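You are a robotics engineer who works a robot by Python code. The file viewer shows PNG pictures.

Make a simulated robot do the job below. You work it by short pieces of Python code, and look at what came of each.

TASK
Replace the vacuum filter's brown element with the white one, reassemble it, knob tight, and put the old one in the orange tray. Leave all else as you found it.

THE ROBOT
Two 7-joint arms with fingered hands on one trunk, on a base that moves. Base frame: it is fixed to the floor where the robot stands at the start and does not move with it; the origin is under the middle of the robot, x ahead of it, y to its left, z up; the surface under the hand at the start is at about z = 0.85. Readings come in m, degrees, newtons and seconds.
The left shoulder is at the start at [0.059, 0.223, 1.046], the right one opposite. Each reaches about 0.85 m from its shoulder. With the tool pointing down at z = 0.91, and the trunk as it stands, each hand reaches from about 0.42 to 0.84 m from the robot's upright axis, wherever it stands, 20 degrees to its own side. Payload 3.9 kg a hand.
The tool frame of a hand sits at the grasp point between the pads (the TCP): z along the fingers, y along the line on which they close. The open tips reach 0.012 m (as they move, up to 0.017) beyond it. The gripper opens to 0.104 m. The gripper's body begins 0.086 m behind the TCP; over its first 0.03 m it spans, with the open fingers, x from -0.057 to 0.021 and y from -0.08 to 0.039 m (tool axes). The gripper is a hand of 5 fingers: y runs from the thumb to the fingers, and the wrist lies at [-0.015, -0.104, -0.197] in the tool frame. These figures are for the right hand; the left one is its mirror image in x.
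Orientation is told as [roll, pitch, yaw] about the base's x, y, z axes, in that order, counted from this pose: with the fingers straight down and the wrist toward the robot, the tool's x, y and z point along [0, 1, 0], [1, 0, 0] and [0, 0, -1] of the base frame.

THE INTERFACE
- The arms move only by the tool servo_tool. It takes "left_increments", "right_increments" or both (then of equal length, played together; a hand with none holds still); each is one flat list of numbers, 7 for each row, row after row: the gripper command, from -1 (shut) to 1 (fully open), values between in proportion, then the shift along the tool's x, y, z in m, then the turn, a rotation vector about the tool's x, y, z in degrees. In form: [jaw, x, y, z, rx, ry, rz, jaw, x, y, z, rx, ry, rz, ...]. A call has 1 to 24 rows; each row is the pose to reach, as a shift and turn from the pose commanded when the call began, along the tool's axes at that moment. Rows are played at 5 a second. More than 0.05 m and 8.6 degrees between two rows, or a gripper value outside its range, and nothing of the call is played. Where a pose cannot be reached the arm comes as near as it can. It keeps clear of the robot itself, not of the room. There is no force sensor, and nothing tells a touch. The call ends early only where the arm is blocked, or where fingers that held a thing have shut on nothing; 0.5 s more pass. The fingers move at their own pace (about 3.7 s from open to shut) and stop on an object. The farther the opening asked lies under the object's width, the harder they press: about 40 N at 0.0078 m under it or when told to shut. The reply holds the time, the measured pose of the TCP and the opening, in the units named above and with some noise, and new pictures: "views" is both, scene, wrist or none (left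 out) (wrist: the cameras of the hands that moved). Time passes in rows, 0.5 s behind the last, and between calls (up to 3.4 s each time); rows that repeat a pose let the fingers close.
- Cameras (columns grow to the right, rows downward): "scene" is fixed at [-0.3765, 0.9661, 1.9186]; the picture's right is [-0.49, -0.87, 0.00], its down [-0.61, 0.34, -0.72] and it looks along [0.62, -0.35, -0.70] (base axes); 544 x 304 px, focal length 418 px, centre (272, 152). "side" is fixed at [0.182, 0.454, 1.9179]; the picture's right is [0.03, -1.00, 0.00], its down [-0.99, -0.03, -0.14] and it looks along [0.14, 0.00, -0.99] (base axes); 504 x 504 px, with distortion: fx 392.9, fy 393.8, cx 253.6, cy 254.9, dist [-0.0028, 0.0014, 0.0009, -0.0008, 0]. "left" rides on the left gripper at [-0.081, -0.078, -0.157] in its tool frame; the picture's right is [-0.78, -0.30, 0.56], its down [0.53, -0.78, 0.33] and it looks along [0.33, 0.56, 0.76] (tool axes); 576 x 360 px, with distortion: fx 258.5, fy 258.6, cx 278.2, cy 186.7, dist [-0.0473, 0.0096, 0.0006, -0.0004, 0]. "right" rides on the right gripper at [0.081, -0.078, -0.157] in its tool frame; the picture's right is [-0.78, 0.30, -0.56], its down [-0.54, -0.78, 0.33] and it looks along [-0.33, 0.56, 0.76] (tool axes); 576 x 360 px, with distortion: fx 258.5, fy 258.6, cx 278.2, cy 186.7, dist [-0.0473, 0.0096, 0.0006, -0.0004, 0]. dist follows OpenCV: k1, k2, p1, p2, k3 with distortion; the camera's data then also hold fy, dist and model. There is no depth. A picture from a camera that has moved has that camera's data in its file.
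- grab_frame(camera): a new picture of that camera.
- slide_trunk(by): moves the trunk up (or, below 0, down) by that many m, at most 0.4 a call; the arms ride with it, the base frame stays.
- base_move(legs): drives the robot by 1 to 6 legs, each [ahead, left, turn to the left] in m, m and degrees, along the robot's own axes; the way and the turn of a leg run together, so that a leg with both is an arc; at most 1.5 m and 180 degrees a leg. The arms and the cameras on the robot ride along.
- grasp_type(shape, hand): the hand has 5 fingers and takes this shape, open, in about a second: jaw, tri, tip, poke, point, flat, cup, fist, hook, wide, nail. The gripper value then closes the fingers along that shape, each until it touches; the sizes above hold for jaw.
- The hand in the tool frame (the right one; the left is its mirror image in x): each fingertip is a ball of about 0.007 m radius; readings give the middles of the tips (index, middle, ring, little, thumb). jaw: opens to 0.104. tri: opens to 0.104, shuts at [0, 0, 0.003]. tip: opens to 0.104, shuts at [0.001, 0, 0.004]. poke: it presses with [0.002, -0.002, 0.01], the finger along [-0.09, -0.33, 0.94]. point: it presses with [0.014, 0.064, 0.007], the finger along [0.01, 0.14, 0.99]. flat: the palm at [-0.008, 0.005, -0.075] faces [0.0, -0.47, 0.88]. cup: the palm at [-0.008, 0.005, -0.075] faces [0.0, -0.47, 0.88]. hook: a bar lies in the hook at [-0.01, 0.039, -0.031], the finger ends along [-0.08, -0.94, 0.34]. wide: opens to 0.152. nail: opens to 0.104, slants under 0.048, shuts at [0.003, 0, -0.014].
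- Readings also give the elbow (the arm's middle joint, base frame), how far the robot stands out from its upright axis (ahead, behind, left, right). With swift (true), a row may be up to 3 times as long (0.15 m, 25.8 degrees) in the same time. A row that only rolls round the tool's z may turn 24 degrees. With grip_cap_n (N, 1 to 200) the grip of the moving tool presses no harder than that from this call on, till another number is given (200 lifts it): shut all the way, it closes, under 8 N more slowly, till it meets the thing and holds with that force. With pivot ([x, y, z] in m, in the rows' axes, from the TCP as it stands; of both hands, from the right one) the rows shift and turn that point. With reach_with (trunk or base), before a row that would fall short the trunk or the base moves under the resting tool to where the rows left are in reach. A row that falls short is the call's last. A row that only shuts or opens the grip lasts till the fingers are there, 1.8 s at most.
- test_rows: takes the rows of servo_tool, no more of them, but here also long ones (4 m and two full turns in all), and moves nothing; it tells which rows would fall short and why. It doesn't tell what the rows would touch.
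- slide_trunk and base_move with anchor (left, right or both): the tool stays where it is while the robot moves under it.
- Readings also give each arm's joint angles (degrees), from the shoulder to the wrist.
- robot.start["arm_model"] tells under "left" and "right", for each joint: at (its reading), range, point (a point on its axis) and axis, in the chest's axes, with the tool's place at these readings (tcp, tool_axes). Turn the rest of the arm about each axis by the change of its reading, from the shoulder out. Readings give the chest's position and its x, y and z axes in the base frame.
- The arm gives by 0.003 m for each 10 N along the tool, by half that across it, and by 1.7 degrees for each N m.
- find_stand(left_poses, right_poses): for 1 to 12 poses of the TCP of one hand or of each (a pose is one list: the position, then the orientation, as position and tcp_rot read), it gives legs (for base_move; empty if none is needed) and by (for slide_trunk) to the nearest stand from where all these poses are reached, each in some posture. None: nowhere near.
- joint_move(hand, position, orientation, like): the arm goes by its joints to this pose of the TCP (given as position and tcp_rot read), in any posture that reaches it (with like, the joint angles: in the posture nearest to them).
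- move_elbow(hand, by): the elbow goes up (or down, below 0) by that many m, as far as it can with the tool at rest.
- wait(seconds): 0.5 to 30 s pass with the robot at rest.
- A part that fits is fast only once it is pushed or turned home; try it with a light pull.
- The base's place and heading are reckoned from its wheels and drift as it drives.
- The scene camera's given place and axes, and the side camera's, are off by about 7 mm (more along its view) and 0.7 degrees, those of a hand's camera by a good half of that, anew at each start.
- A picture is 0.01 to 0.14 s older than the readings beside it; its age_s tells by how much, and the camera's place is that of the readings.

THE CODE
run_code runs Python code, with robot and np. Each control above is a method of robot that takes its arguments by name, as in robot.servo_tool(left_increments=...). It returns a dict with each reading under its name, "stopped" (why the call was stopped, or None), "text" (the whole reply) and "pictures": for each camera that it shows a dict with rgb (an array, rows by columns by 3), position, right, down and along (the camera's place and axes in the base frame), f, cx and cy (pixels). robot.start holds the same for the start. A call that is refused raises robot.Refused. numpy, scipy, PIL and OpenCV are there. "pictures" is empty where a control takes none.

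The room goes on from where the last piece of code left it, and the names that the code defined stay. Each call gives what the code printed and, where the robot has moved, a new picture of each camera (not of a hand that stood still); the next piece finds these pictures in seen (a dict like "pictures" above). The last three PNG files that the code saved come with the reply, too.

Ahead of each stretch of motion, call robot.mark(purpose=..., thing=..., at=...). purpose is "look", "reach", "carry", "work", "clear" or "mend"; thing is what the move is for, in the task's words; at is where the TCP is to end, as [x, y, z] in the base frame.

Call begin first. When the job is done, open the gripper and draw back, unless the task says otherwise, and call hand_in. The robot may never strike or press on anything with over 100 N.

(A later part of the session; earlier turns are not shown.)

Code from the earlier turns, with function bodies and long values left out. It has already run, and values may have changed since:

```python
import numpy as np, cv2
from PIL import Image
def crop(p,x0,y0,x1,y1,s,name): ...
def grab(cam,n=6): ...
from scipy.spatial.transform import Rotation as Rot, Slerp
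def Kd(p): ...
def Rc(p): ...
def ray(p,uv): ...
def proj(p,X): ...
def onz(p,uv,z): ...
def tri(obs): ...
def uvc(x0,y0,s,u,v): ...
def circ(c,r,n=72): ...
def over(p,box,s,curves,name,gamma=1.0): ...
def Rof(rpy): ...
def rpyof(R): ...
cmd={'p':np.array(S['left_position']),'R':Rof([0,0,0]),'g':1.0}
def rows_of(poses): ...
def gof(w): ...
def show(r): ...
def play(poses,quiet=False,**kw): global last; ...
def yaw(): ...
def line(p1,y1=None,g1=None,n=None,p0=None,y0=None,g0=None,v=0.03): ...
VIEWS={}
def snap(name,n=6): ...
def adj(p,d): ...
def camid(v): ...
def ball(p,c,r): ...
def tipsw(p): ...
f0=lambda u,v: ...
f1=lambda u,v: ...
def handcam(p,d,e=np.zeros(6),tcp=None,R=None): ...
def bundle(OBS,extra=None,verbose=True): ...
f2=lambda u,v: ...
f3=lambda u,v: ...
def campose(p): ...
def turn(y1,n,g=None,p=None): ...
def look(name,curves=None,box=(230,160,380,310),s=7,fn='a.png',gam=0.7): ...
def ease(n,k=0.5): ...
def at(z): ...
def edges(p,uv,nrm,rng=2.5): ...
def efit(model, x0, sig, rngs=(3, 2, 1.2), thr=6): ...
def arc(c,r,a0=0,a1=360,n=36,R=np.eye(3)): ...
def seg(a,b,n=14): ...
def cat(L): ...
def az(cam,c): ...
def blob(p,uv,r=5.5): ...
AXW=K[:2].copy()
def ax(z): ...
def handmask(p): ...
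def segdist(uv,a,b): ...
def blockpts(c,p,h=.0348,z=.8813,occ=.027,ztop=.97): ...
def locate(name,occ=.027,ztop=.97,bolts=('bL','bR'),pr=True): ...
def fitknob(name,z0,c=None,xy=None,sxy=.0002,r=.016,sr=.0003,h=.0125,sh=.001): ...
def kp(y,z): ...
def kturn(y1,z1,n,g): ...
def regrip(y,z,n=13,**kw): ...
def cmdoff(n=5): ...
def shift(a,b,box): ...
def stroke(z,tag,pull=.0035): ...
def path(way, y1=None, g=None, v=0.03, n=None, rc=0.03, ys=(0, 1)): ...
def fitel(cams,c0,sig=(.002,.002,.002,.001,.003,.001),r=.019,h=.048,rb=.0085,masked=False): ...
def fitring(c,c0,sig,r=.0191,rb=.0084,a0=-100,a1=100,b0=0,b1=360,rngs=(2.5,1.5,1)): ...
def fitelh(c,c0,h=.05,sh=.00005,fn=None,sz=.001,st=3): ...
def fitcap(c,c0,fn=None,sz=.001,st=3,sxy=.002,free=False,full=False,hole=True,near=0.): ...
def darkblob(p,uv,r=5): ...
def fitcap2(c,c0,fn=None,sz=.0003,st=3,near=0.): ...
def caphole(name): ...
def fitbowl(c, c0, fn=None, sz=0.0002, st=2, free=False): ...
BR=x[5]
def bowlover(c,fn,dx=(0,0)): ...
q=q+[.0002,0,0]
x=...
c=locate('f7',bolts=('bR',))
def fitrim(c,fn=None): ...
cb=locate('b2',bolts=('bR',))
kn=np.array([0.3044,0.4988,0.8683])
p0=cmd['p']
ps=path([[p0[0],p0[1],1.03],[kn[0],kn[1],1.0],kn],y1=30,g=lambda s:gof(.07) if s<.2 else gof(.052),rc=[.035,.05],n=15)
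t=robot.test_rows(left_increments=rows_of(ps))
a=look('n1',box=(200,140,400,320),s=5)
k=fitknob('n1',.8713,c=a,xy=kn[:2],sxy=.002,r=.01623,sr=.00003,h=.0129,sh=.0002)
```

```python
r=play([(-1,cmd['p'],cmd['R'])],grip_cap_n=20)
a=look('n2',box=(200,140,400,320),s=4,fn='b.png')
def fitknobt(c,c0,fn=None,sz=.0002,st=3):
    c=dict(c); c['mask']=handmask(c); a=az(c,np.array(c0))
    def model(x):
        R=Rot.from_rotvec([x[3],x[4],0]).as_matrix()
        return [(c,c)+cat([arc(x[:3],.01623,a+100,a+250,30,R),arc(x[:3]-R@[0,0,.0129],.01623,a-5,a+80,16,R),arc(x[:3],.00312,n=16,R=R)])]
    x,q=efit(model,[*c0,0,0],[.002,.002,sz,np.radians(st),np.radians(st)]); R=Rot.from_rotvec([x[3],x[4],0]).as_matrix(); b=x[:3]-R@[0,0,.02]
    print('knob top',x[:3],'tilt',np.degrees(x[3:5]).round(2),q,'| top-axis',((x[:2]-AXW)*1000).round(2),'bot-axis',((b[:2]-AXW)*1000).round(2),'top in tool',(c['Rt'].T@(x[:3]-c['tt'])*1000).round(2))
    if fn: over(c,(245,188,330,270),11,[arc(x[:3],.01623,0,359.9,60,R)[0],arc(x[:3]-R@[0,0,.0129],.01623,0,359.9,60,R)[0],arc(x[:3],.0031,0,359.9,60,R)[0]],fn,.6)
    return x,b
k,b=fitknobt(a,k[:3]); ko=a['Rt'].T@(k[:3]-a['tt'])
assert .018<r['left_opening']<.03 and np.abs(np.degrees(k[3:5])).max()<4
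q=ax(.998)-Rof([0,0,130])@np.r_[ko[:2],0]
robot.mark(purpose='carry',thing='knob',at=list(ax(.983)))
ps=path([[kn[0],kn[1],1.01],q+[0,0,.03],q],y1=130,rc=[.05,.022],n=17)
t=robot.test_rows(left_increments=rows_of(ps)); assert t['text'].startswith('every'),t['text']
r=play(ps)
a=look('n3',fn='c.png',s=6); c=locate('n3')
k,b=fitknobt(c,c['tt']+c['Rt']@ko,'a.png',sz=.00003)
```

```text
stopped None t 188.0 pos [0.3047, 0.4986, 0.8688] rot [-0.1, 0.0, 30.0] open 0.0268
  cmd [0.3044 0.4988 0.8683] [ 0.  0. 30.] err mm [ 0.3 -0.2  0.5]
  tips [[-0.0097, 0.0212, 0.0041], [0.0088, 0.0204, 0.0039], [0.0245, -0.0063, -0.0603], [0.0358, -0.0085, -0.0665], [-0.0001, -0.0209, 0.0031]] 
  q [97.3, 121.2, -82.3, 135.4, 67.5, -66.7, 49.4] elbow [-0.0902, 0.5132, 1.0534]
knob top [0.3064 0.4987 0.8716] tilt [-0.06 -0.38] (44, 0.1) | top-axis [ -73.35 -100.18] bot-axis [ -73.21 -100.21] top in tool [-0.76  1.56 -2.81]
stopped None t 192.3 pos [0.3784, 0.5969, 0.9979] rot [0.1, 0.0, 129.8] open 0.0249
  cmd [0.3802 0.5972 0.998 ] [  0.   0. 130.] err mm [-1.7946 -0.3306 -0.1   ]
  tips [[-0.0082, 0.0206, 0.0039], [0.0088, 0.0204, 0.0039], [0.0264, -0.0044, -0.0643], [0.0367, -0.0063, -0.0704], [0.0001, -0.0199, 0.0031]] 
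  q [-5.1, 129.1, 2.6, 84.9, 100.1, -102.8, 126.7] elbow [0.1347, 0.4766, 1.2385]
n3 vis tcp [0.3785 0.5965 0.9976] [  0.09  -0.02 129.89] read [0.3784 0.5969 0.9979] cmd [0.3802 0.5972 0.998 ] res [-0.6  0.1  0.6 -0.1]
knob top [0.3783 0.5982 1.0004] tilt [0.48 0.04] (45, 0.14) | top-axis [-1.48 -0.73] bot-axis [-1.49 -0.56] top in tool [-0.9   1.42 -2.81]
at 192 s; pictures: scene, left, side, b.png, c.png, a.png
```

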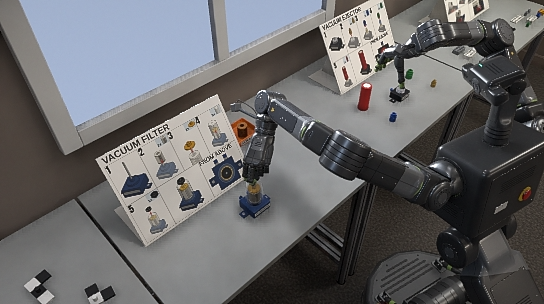

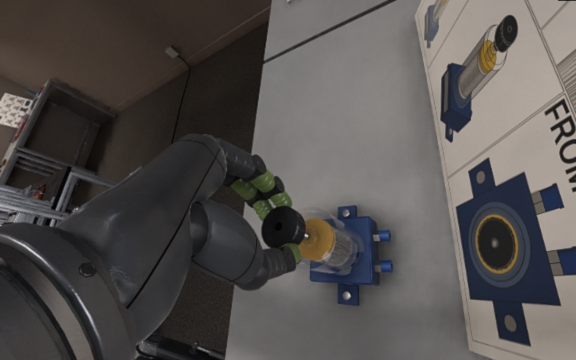

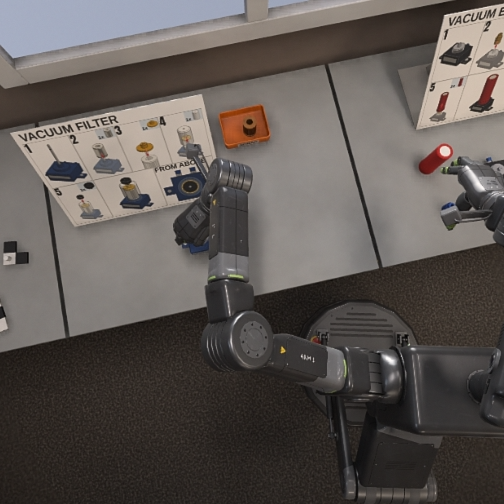

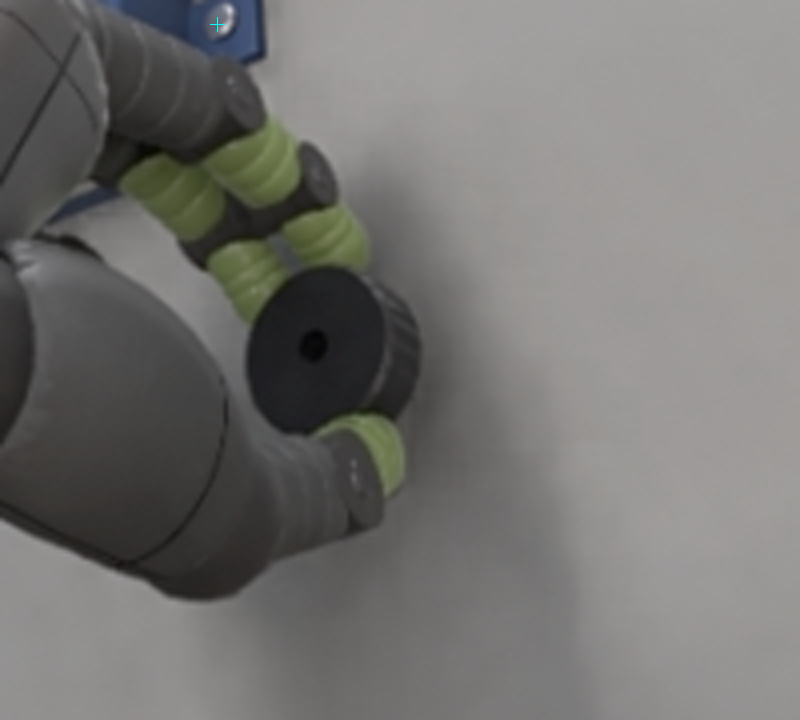

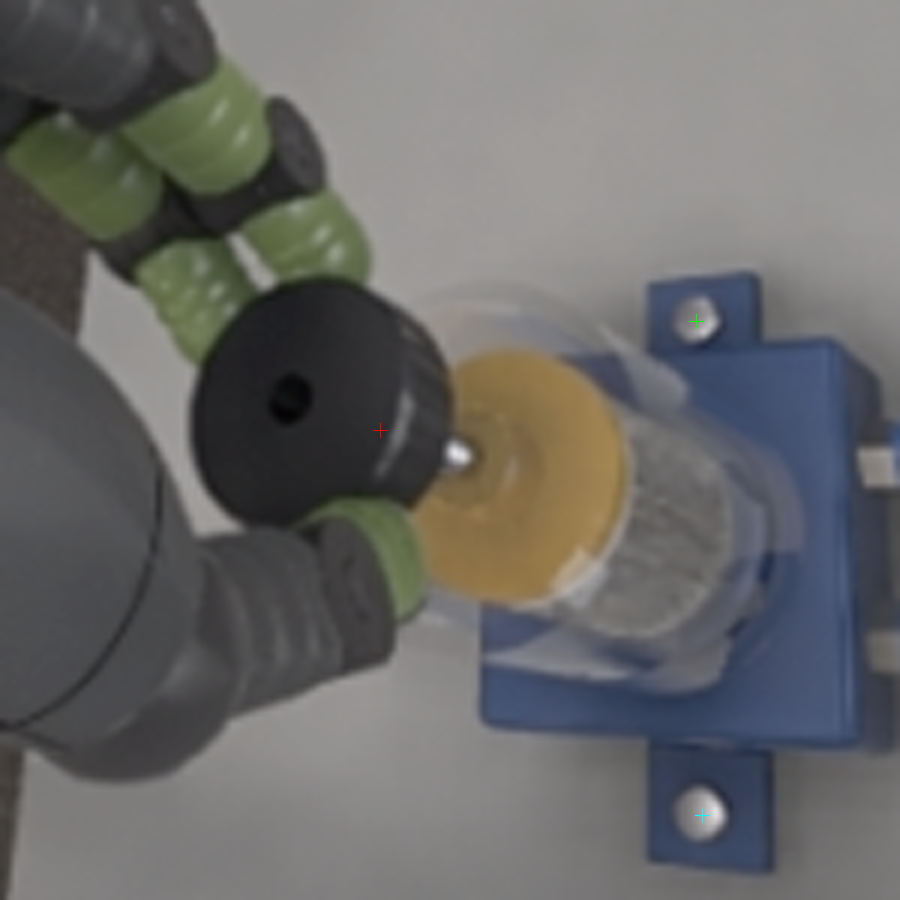

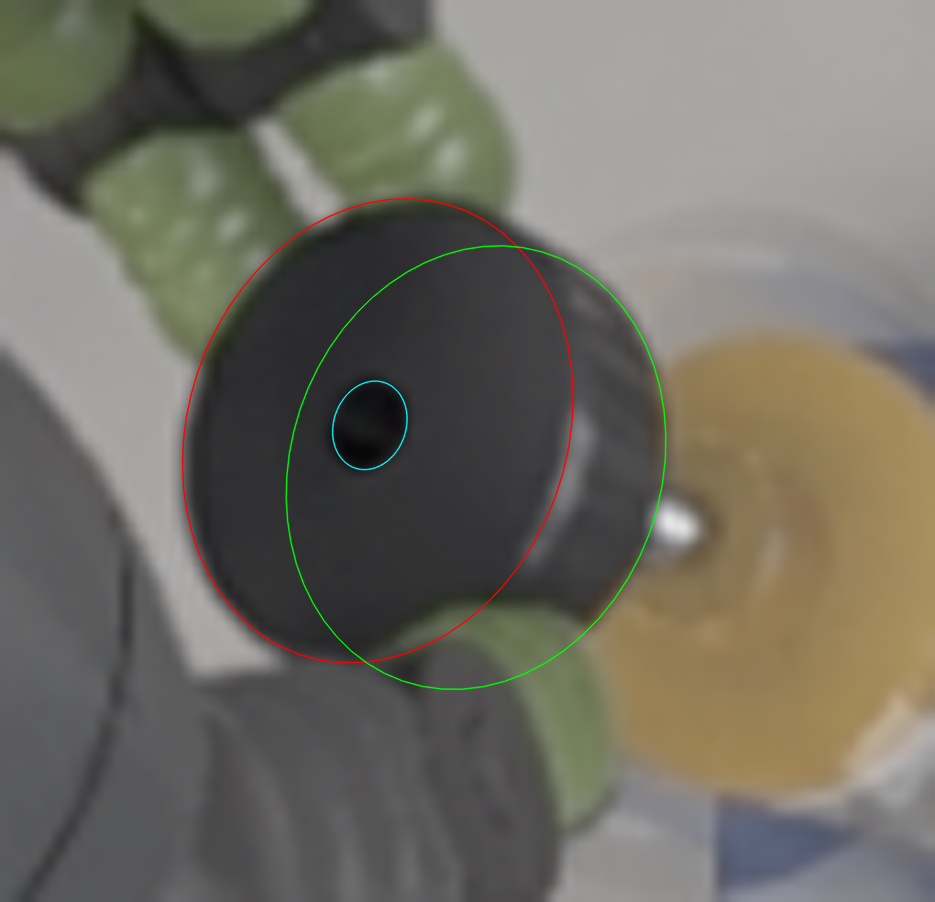

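```python
q=np.r_[cmd['p'][:2]+[.0015,.0007],.9955]
r=play([(-1,q+[0,0,.001],cmd['R']),(-1,q,cmd['R'])])
look('n4',fn='b.png',s=5); c=locate('n4'); k,b=fitknobt(c,c['tt']+c['Rt']@ko,sz=.00003)
e=(b[:2]+k[:2])/2-AXW
if np.linalg.norm(e)<.0012:
    q[:2]-=e*.6
    r=play([(-1,np.r_[q[:2],z],cmd['R']) for z in (.994,.992,.990,.988)])
    look('n5',fn='c.png',s=5); c=locate('n5'); k,b=fitknobt(c,c['tt']+c['Rt']@ko,'a.png',sz=.0003)
```

```text
stopped None t 193.2 pos [0.3804, 0.5964, 0.9957] rot [0.2, 0.0, 129.6] open 0.0249
  cmd [0.3817 0.5979 0.9955] [  0.   0. 130.] err mm [-1.2946 -1.5306  0.2   ]
  tips [[-0.0082, 0.0206, 0.0039], [0.0088, 0.0204, 0.0039], [0.0264, -0.0044, -0.0643], [0.0367, -0.0063, -0.0704], [0.0001, -0.0199, 0.0031]] 
  q [-5.9, 129.1, 2.9, 84.6, 100.1, -102.5, 126.7] elbow [0.1367, 0.4773, 1.238]
n4 vis tcp [0.3809 0.597  0.9954] [  0.16  -0.05 129.73] read [0.3804 0.5964 0.9957] cmd [0.3817 0.5979 0.9955] res [-0.8  0.   0.8 -0.1]
knob top [0.3806 0.5986 0.9982] tilt [0.88 0.23] (45, 0.12) | top-axis [ 0.85 -0.28] bot-axis [0.77 0.02] top in tool [-0.88  1.44 -2.81]
stopped None t 194.5 pos [0.3825, 0.598, 0.9881] rot [0.2, -0.1, 129.6] open 0.0252
  cmd [0.3812 0.598  0.988 ] [  0.   0. 130.] err mm [ 1.29   -0.0082  0.1   ]
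  tips [[-0.0087, 0.0205, 0.0037], [0.0088, 0.0204, 0.0039], [0.0264, -0.0044, -0.0643], [0.0367, -0.0063, -0.0704], [0.0001, -0.0199, 0.0031]] 
  q [-6.4, 128.6, 2.7, 85.0, 99.8, -101.8, 127.3] elbow [0.1392, 0.4761, 1.2354]
n5 vis tcp [0.3805 0.5976 0.9896] [  0.22  -0.16 129.69] read [0.3825 0.598  0.9881] cmd [0.3812 0.598  0.988 ] res [-0.7 -0.2  0.4  0.2]
knob top [0.3813 0.5995 0.9942] tilt [-1.03 -0.11] (44, 0.11) | top-axis [1.53 0.6 ] bot-axis [1.56 0.24] top in tool [-1.82  0.95 -4.62]
at 195 s; pictures: scene, left, side, b.png, c.png, a.png
```

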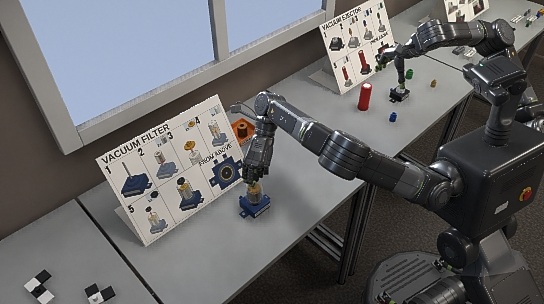

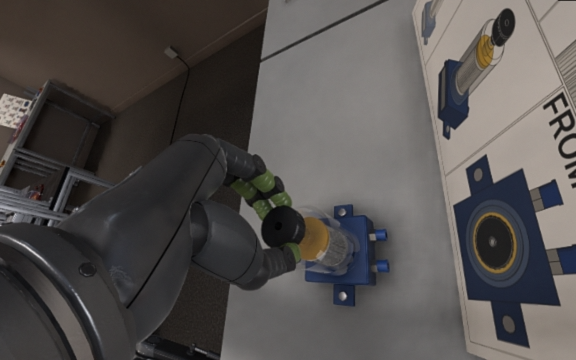

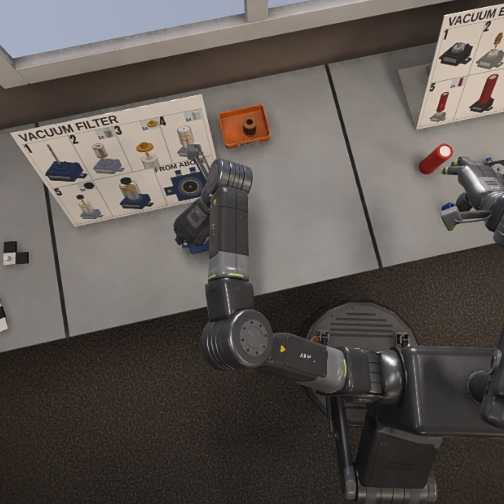

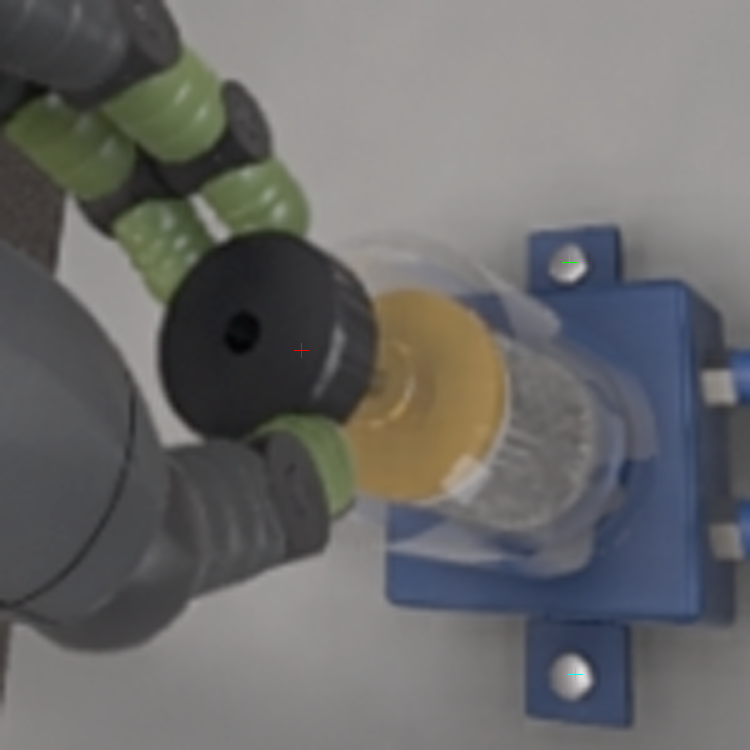

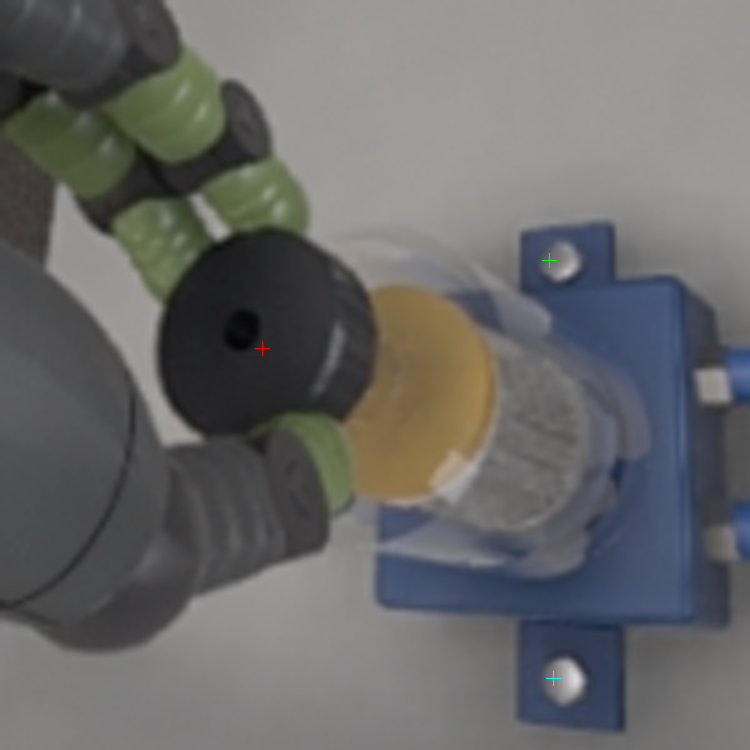

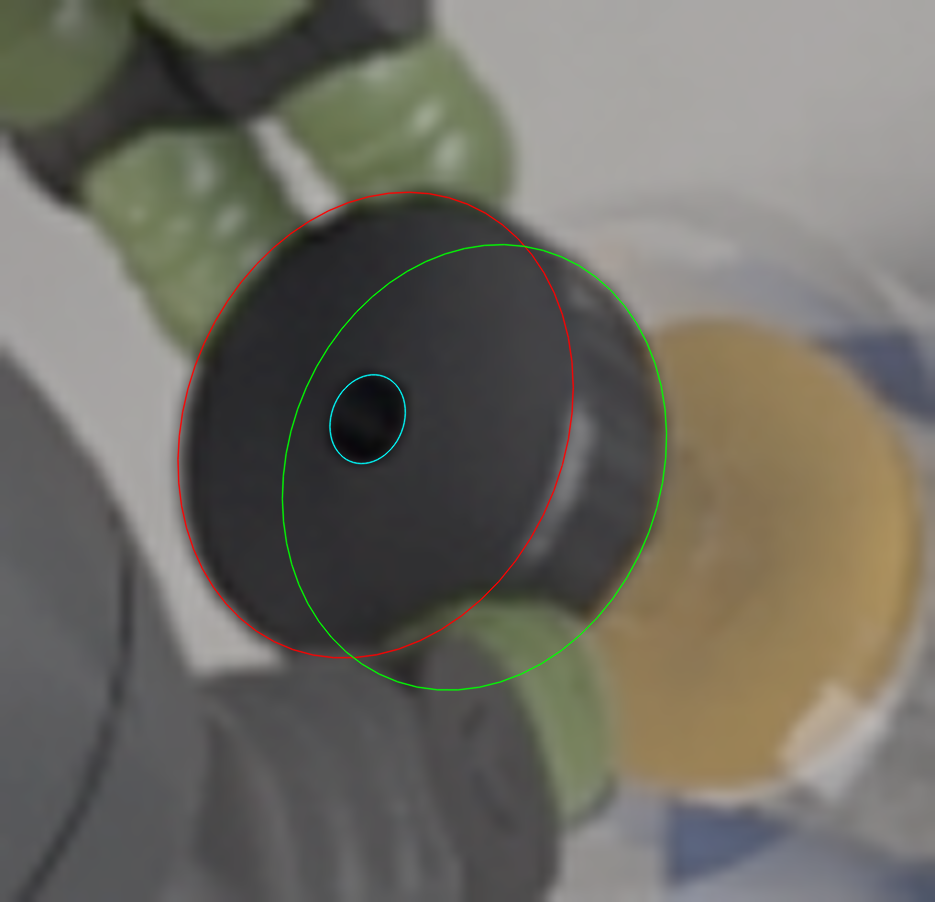

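```python
q[:2]+=[-.0005,-.0003]
r=play([(-1,np.r_[q[:2],z],cmd['R']) for z in (.9858,.9835,.9815)])
look('n6',fn='c.png',s=5); c=locate('n6'); k,b=fitknobt(c,c['tt']+c['Rt']@ko,'a.png',sz=.00003); fitknob('n6',.986)
```

```text
stopped None t 195.4 pos [0.3813, 0.5977, 0.9819] rot [0.0, -0.1, 129.7] open 0.0252
  cmd [0.3807 0.5977 0.9815] [  0.   0. 130.] err mm [ 0.59   -0.0082  0.4   ]
  tips [[-0.008, 0.0205, 0.004], [0.0084, 0.0189, 0.0029], [0.0264, -0.0044, -0.0643], [0.0367, -0.0063, -0.0704], [0.0001, -0.0199, 0.0031]] 
  q [-6.0, 128.1, 2.3, 86.1, 99.3, -101.4, 128.2] elbow [0.1333, 0.4826, 1.2312]
n6 vis tcp [0.3794 0.5973 0.982 ] [  0.04  -0.11 129.69] read [0.3813 0.5977 0.9819] cmd [0.3807 0.5977 0.9815] res [-0.   0.2 -0.1 -0.2]
knob top [0.379  0.5991 0.9848] tilt [1.83 0.07] (44, 0.11) | top-axis [-0.72  0.16] bot-axis [-0.75  0.8 ] top in tool [-0.87  1.62 -2.81]
n6 knob [0.3798 0.599  0.9858 0.0163 0.013  0.0032] (44, 0.14)
at 195 s; pictures: scene, left, side, c.png, a.png
```

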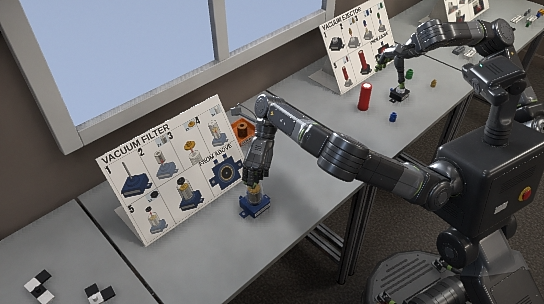

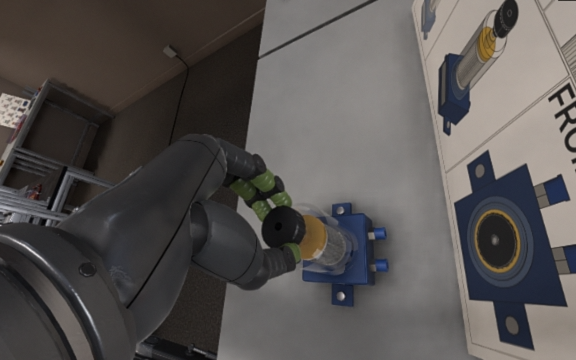

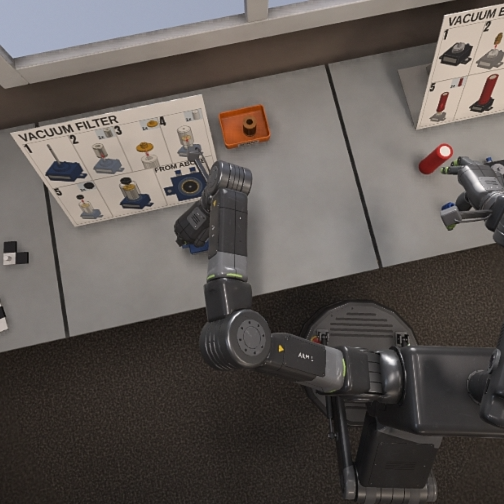

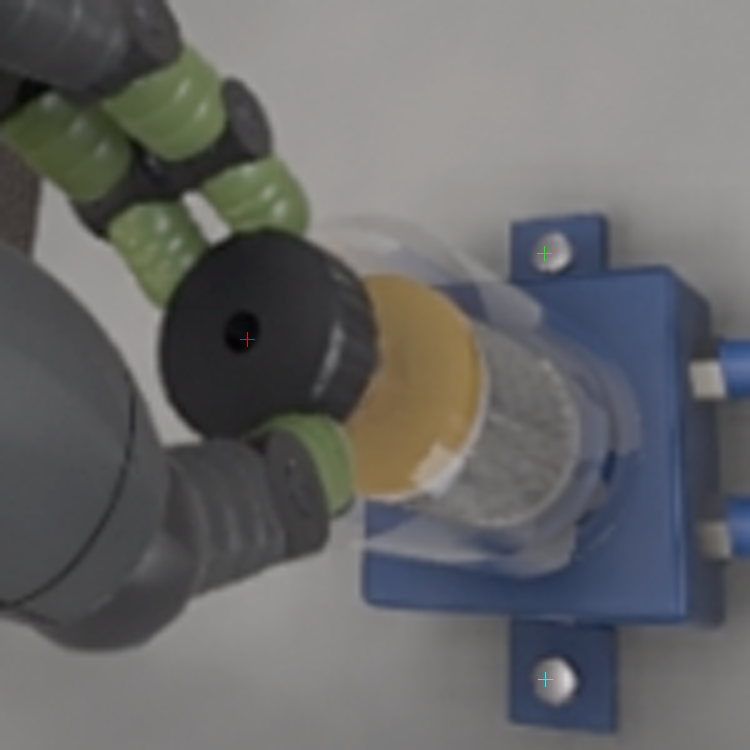

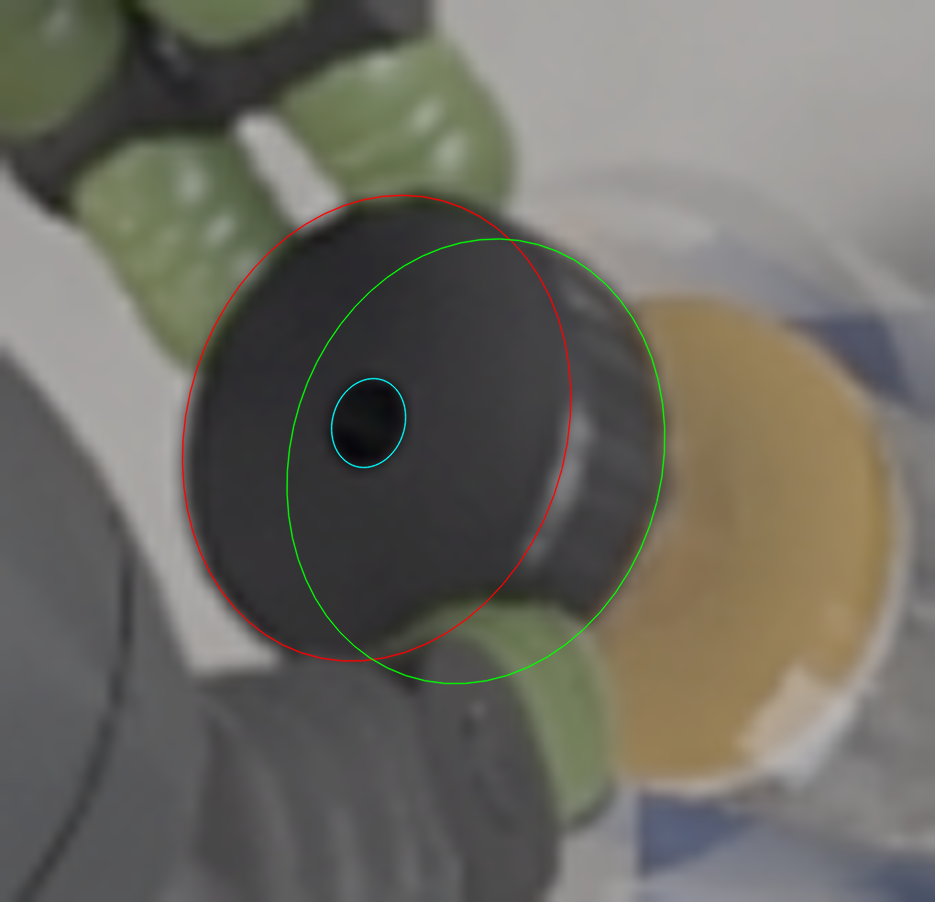

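```python
OFF=np.array([-.0009,.0012,0])
robot.mark(purpose='work',thing='knob',at=list(ax(.98)))
r=play(kturn(-50,.9795,16,-1))
look('t1'); c=locate('t1'); fitknob('t1',.985)
```

```text
stopped None t 199.2 pos [0.3797, 0.5994, 0.9809] rot [-0.1, 0.1, -50.2] open 0.026
  cmd [0.3797 0.6004 0.9795] [  0.   0. -50.] err mm [ 0.0088 -1.0099  1.4   ]
  tips [[-0.0075, 0.0196, 0.0043], [0.0099, 0.0194, 0.0026], [0.0264, -0.0044, -0.0643], [0.0367, -0.0063, -0.0704], [0.0008, -0.0202, 0.0028]] 
  q [69.2, 87.8, -28.3, 65.8, 112.2, -103.9, -62.9] elbow [0.0876, 0.5498, 1.0506]
t1 vis tcp [0.3794 0.5999 0.981 ] [ -0.13   0.05 -50.02] read [0.3797 0.5994 0.9809] cmd [0.3797 0.6004 0.9795] res [ 1.   0.1 -1.1 -0.1]
t1 knob [0.3798 0.599  0.9852 0.0163 0.0126 0.0031] (45, 0.13)
at 199 s; pictures: scene, left, side, a.png
```

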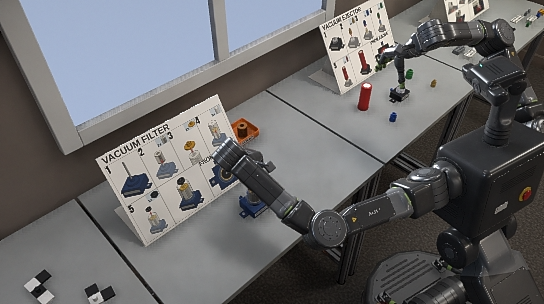

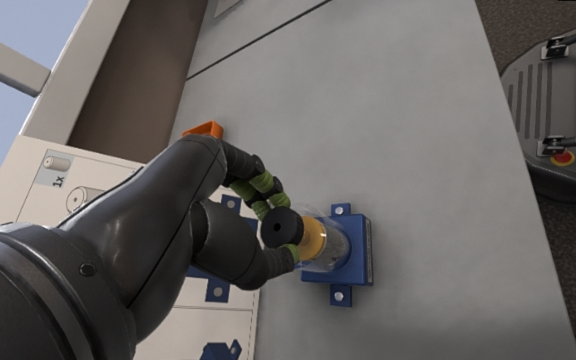

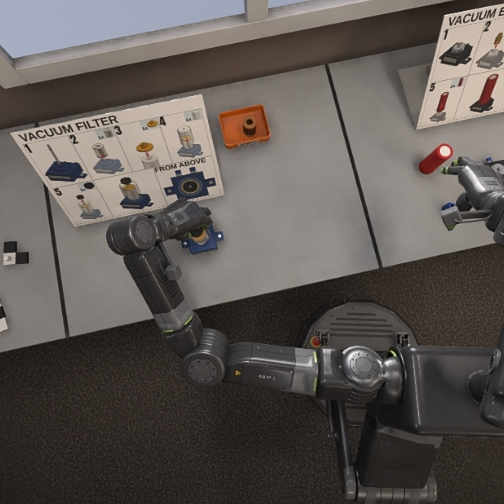

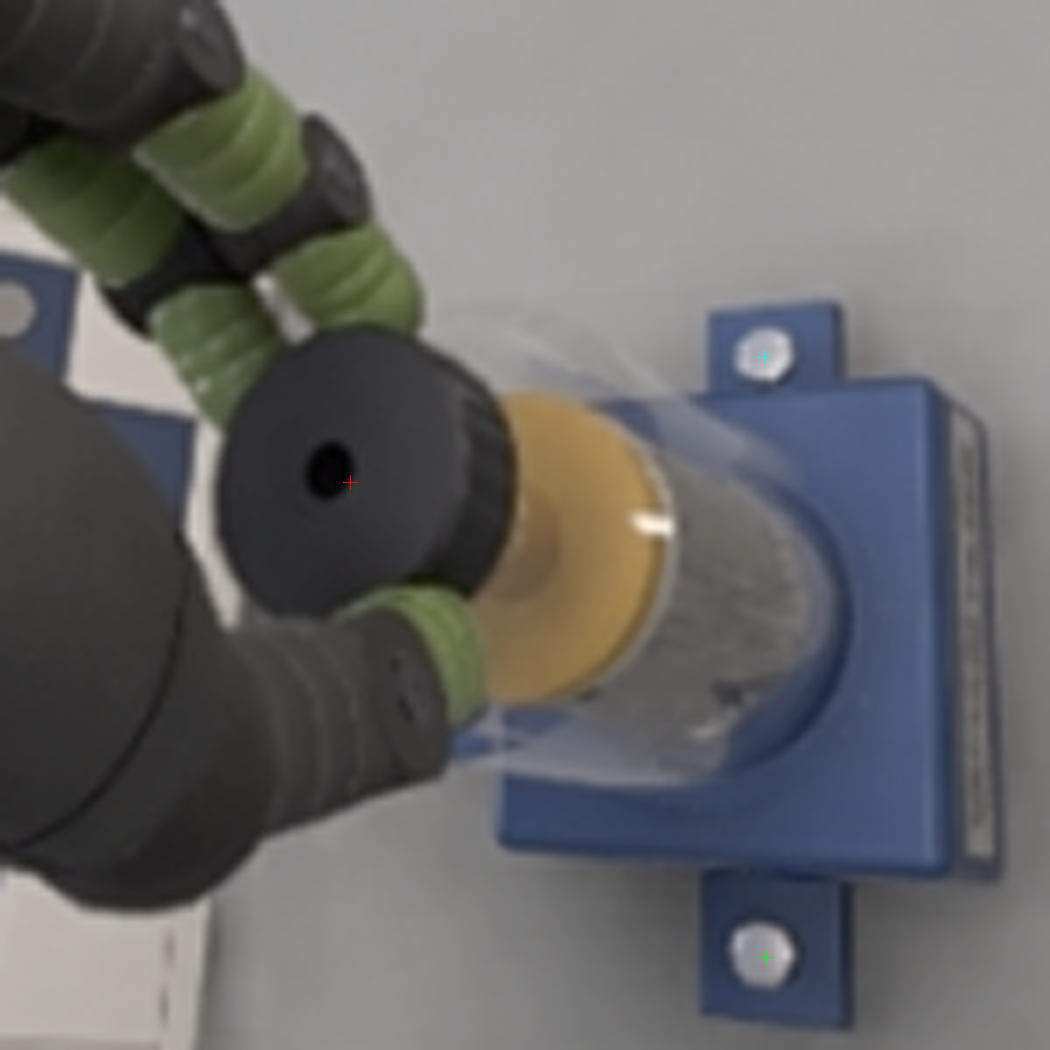

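```python
OFF=np.array([-.0005,0,0])
def cw(z,tag,n=15,**kw):
    regrip(130,z,quiet=True,**kw); snap(tag+'a',3); locate(tag+'a',pr=False); ka=fitknob(tag+'a',z+.003)
    r=play(kturn(-50,z-.0012,n,-1),quiet=True); look(tag+'b'); locate(tag+'b'); kb=fitknob(tag+'b',z+.0025)
    print(tag,'top',kb[2].round(4),'rot',r['left_tcp_rot'],'open',r['left_opening'],'tips',[r['left_fingertips'][i] for i in(0,1,4)])
    return kb[2],r
for i in (2,3,4): cw(.9822-.0005*(i-2),'t%d'%i)
```

```text
t2a knob [0.3798 0.5994 0.985  0.0163 0.013  0.0032] (44, 0.11)
t2b vis tcp [0.38   0.6    0.9816] [  0.2   -0.44 -49.61] read [0.381  0.6013 0.9825] cmd [0.3802 0.5992 0.981 ] res [ 2.3 -0.1 -2.4  0.1]
t2b knob [0.3798 0.599  0.9841 0.0164 0.0128 0.0031] (45, 0.18)
t2 top 0.9841 rot [0.3, -0.3, -50.0] open 0.0243 tips [[-0.0096, 0.0183, 0.0033], [0.0087, 0.0194, 0.003], [0.0001, -0.0213, 0.0035]]
t3a knob [0.3798 0.5993 0.9848 0.0163 0.0127 0.0032] (44, 0.19)
t3b vis tcp [0.3809 0.5995 0.9811] [ -0.04  -0.35 -50.08] read [0.3814 0.5998 0.9801] cmd [0.3802 0.5992 0.9805] res [ 0.7  0.3 -0.7 -0.4]
t3b knob [0.3798 0.5987 0.9844 0.0163 0.0127 0.0031] (46, 0.1)
t3 top 0.9844 rot [0.0, -0.3, -50.2] open 0.0233 tips [[-0.0091, 0.0188, 0.0042], [0.0074, 0.0185, 0.0046], [0.0005, -0.0218, 0.0028]]
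t4a knob [0.3798 0.5992 0.9841 0.0163 0.0125 0.0031] (44, 0.1)
t4b vis tcp [0.3805 0.5999 0.9802] [ -0.1   -0.4  -50.13] read [0.3806 0.5987 0.98  ] cmd [0.3802 0.5992 0.98  ] res [ 0.3  0.1 -0.4 -0. ]
t4b knob [0.3798 0.599  0.9836 0.0163 0.0127 0.0031] (46, 0.11)
t4 top 0.9836 rot [-0.1, -0.4, -50.2] open 0.0221 tips [[-0.0094, 0.0185, 0.004], [0.0086, 0.0191, 0.0032], [0.001, -0.0214, 0.0034]]
at 227 s; pictures: scene, left, side, a.png
```

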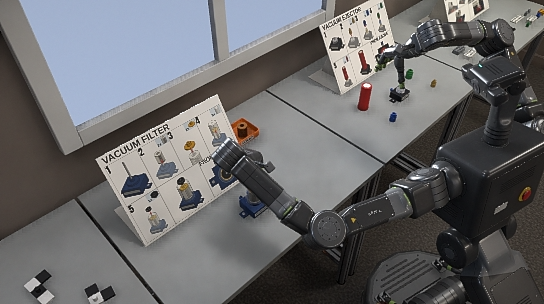

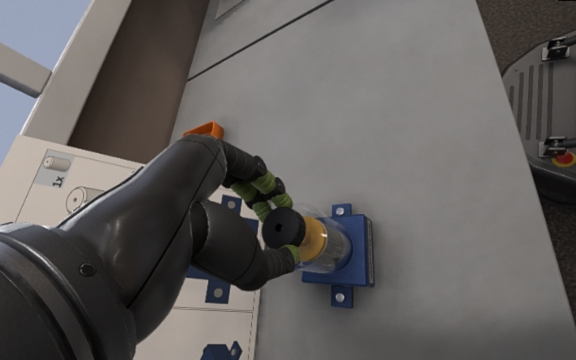

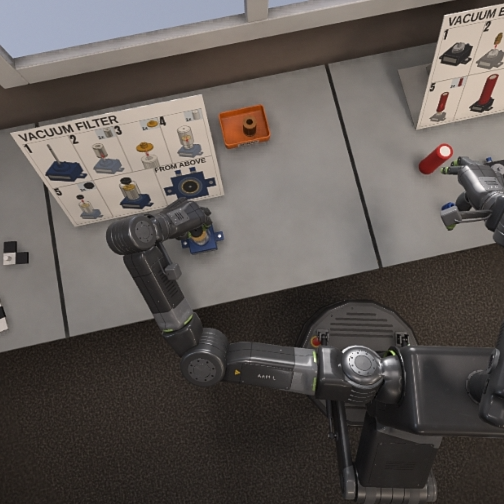

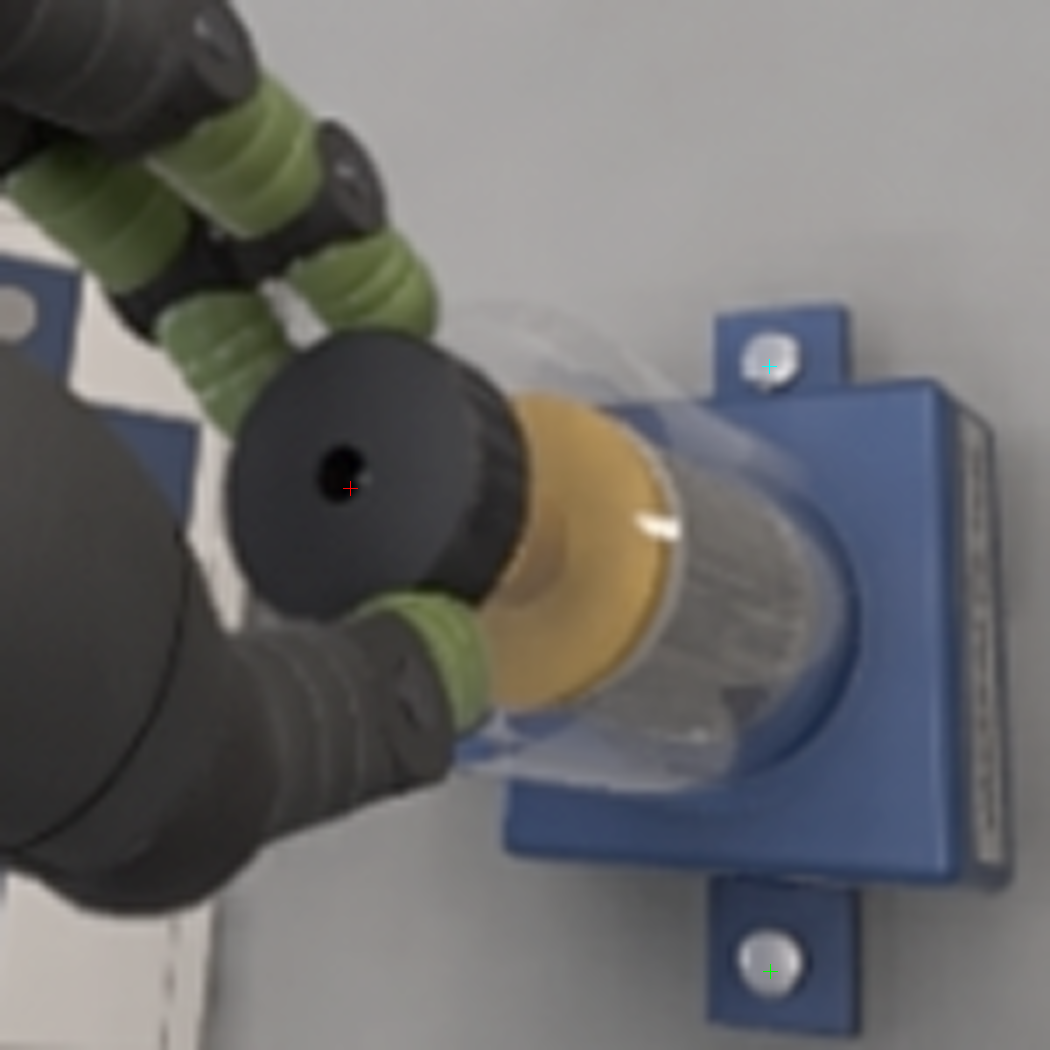

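```python
for i in (5,6,7): 
    kz,r=cw(.9822-.0005*(i-2),'t%d'%i)
    if r['left_tcp_rot'][2]>-49.4: break
def pair(n1,n2,box,s,fn,gain=1.8):
    x0,y0,x1,y1=box; ims=[]
    for n in (n1,n2):
        im=VIEWS[n]['rgb'][y0:y1,x0:x1].astype(float); im=np.clip((im-35)*gain,0,255).astype(np.uint8); ims.append(cv2.resize(im,None,fx=s,fy=s,interpolation=cv2.INTER_CUBIC))
    Image.fromarray(np.hstack(ims)).save(fn)
pair('v3','t%db'%i,(290,195,375,290),9,'b.png'); pair('v5','t%da'%i,(290,195,375,290),9,'c.png')
```

```text
t5a knob [0.3798 0.5992 0.9836 0.0163 0.0127 0.0032] (45, 0.09)
t5b vis tcp [0.3805 0.5987 0.9802] [ -0.35  -0.06 -49.92] read [0.3812 0.5994 0.9803] cmd [0.3802 0.5992 0.9795] res [ 1.   0.  -1.1 -0.1]
t5b knob [0.3798 0.5986 0.9837 0.0162 0.0129 0.0031] (45, 0.13)
t5 top 0.9837 rot [-0.3, 0.0, -50.1] open 0.0227 tips [[-0.0094, 0.0179, 0.0042], [0.009, 0.0171, 0.003], [0.0001, -0.0219, 0.0028]]
t6a knob [0.3798 0.5994 0.9831 0.0163 0.0127 0.0031] (45, 0.13)
t6b vis tcp [0.3799 0.599  0.9796] [  0.08  -0.31 -50.05] read [0.3806 0.5989 0.9792] cmd [0.3802 0.5992 0.979 ] res [ 0.3  0.2 -0.3 -0.2]
t6b knob [0.3798 0.5989 0.9824 0.0163 0.0127 0.0031] (46, 0.11)
t6 top 0.9824 rot [0.1, -0.3, -50.1] open 0.0231 tips [[-0.009, 0.0193, 0.004], [0.0091, 0.0187, 0.0037], [0.0011, -0.0215, 0.003]]
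t7a knob [0.3798 0.5992 0.9823 0.0164 0.0126 0.0032] (44, 0.1)
t7b vis tcp [0.3805 0.5991 0.979 ] [  0.11  -0.59 -49.62] read [0.3803 0.6    0.9784] cmd [0.3802 0.5992 0.9785] res [ 2.7  0.1 -3.  -0.2]
t7b knob [0.3798 0.5991 0.9817 0.0163 0.0128 0.0031] (46, 0.09)
t7 top 0.9817 rot [0.2, -0.4, -50.1] open 0.0232 tips [[-0.0094, 0.0178, 0.0037], [0.0091, 0.0174, 0.0038], [0.0012, -0.0222, 0.0032]]
at 255 s; pictures: scene, side, a.png, b.png, c.png
```

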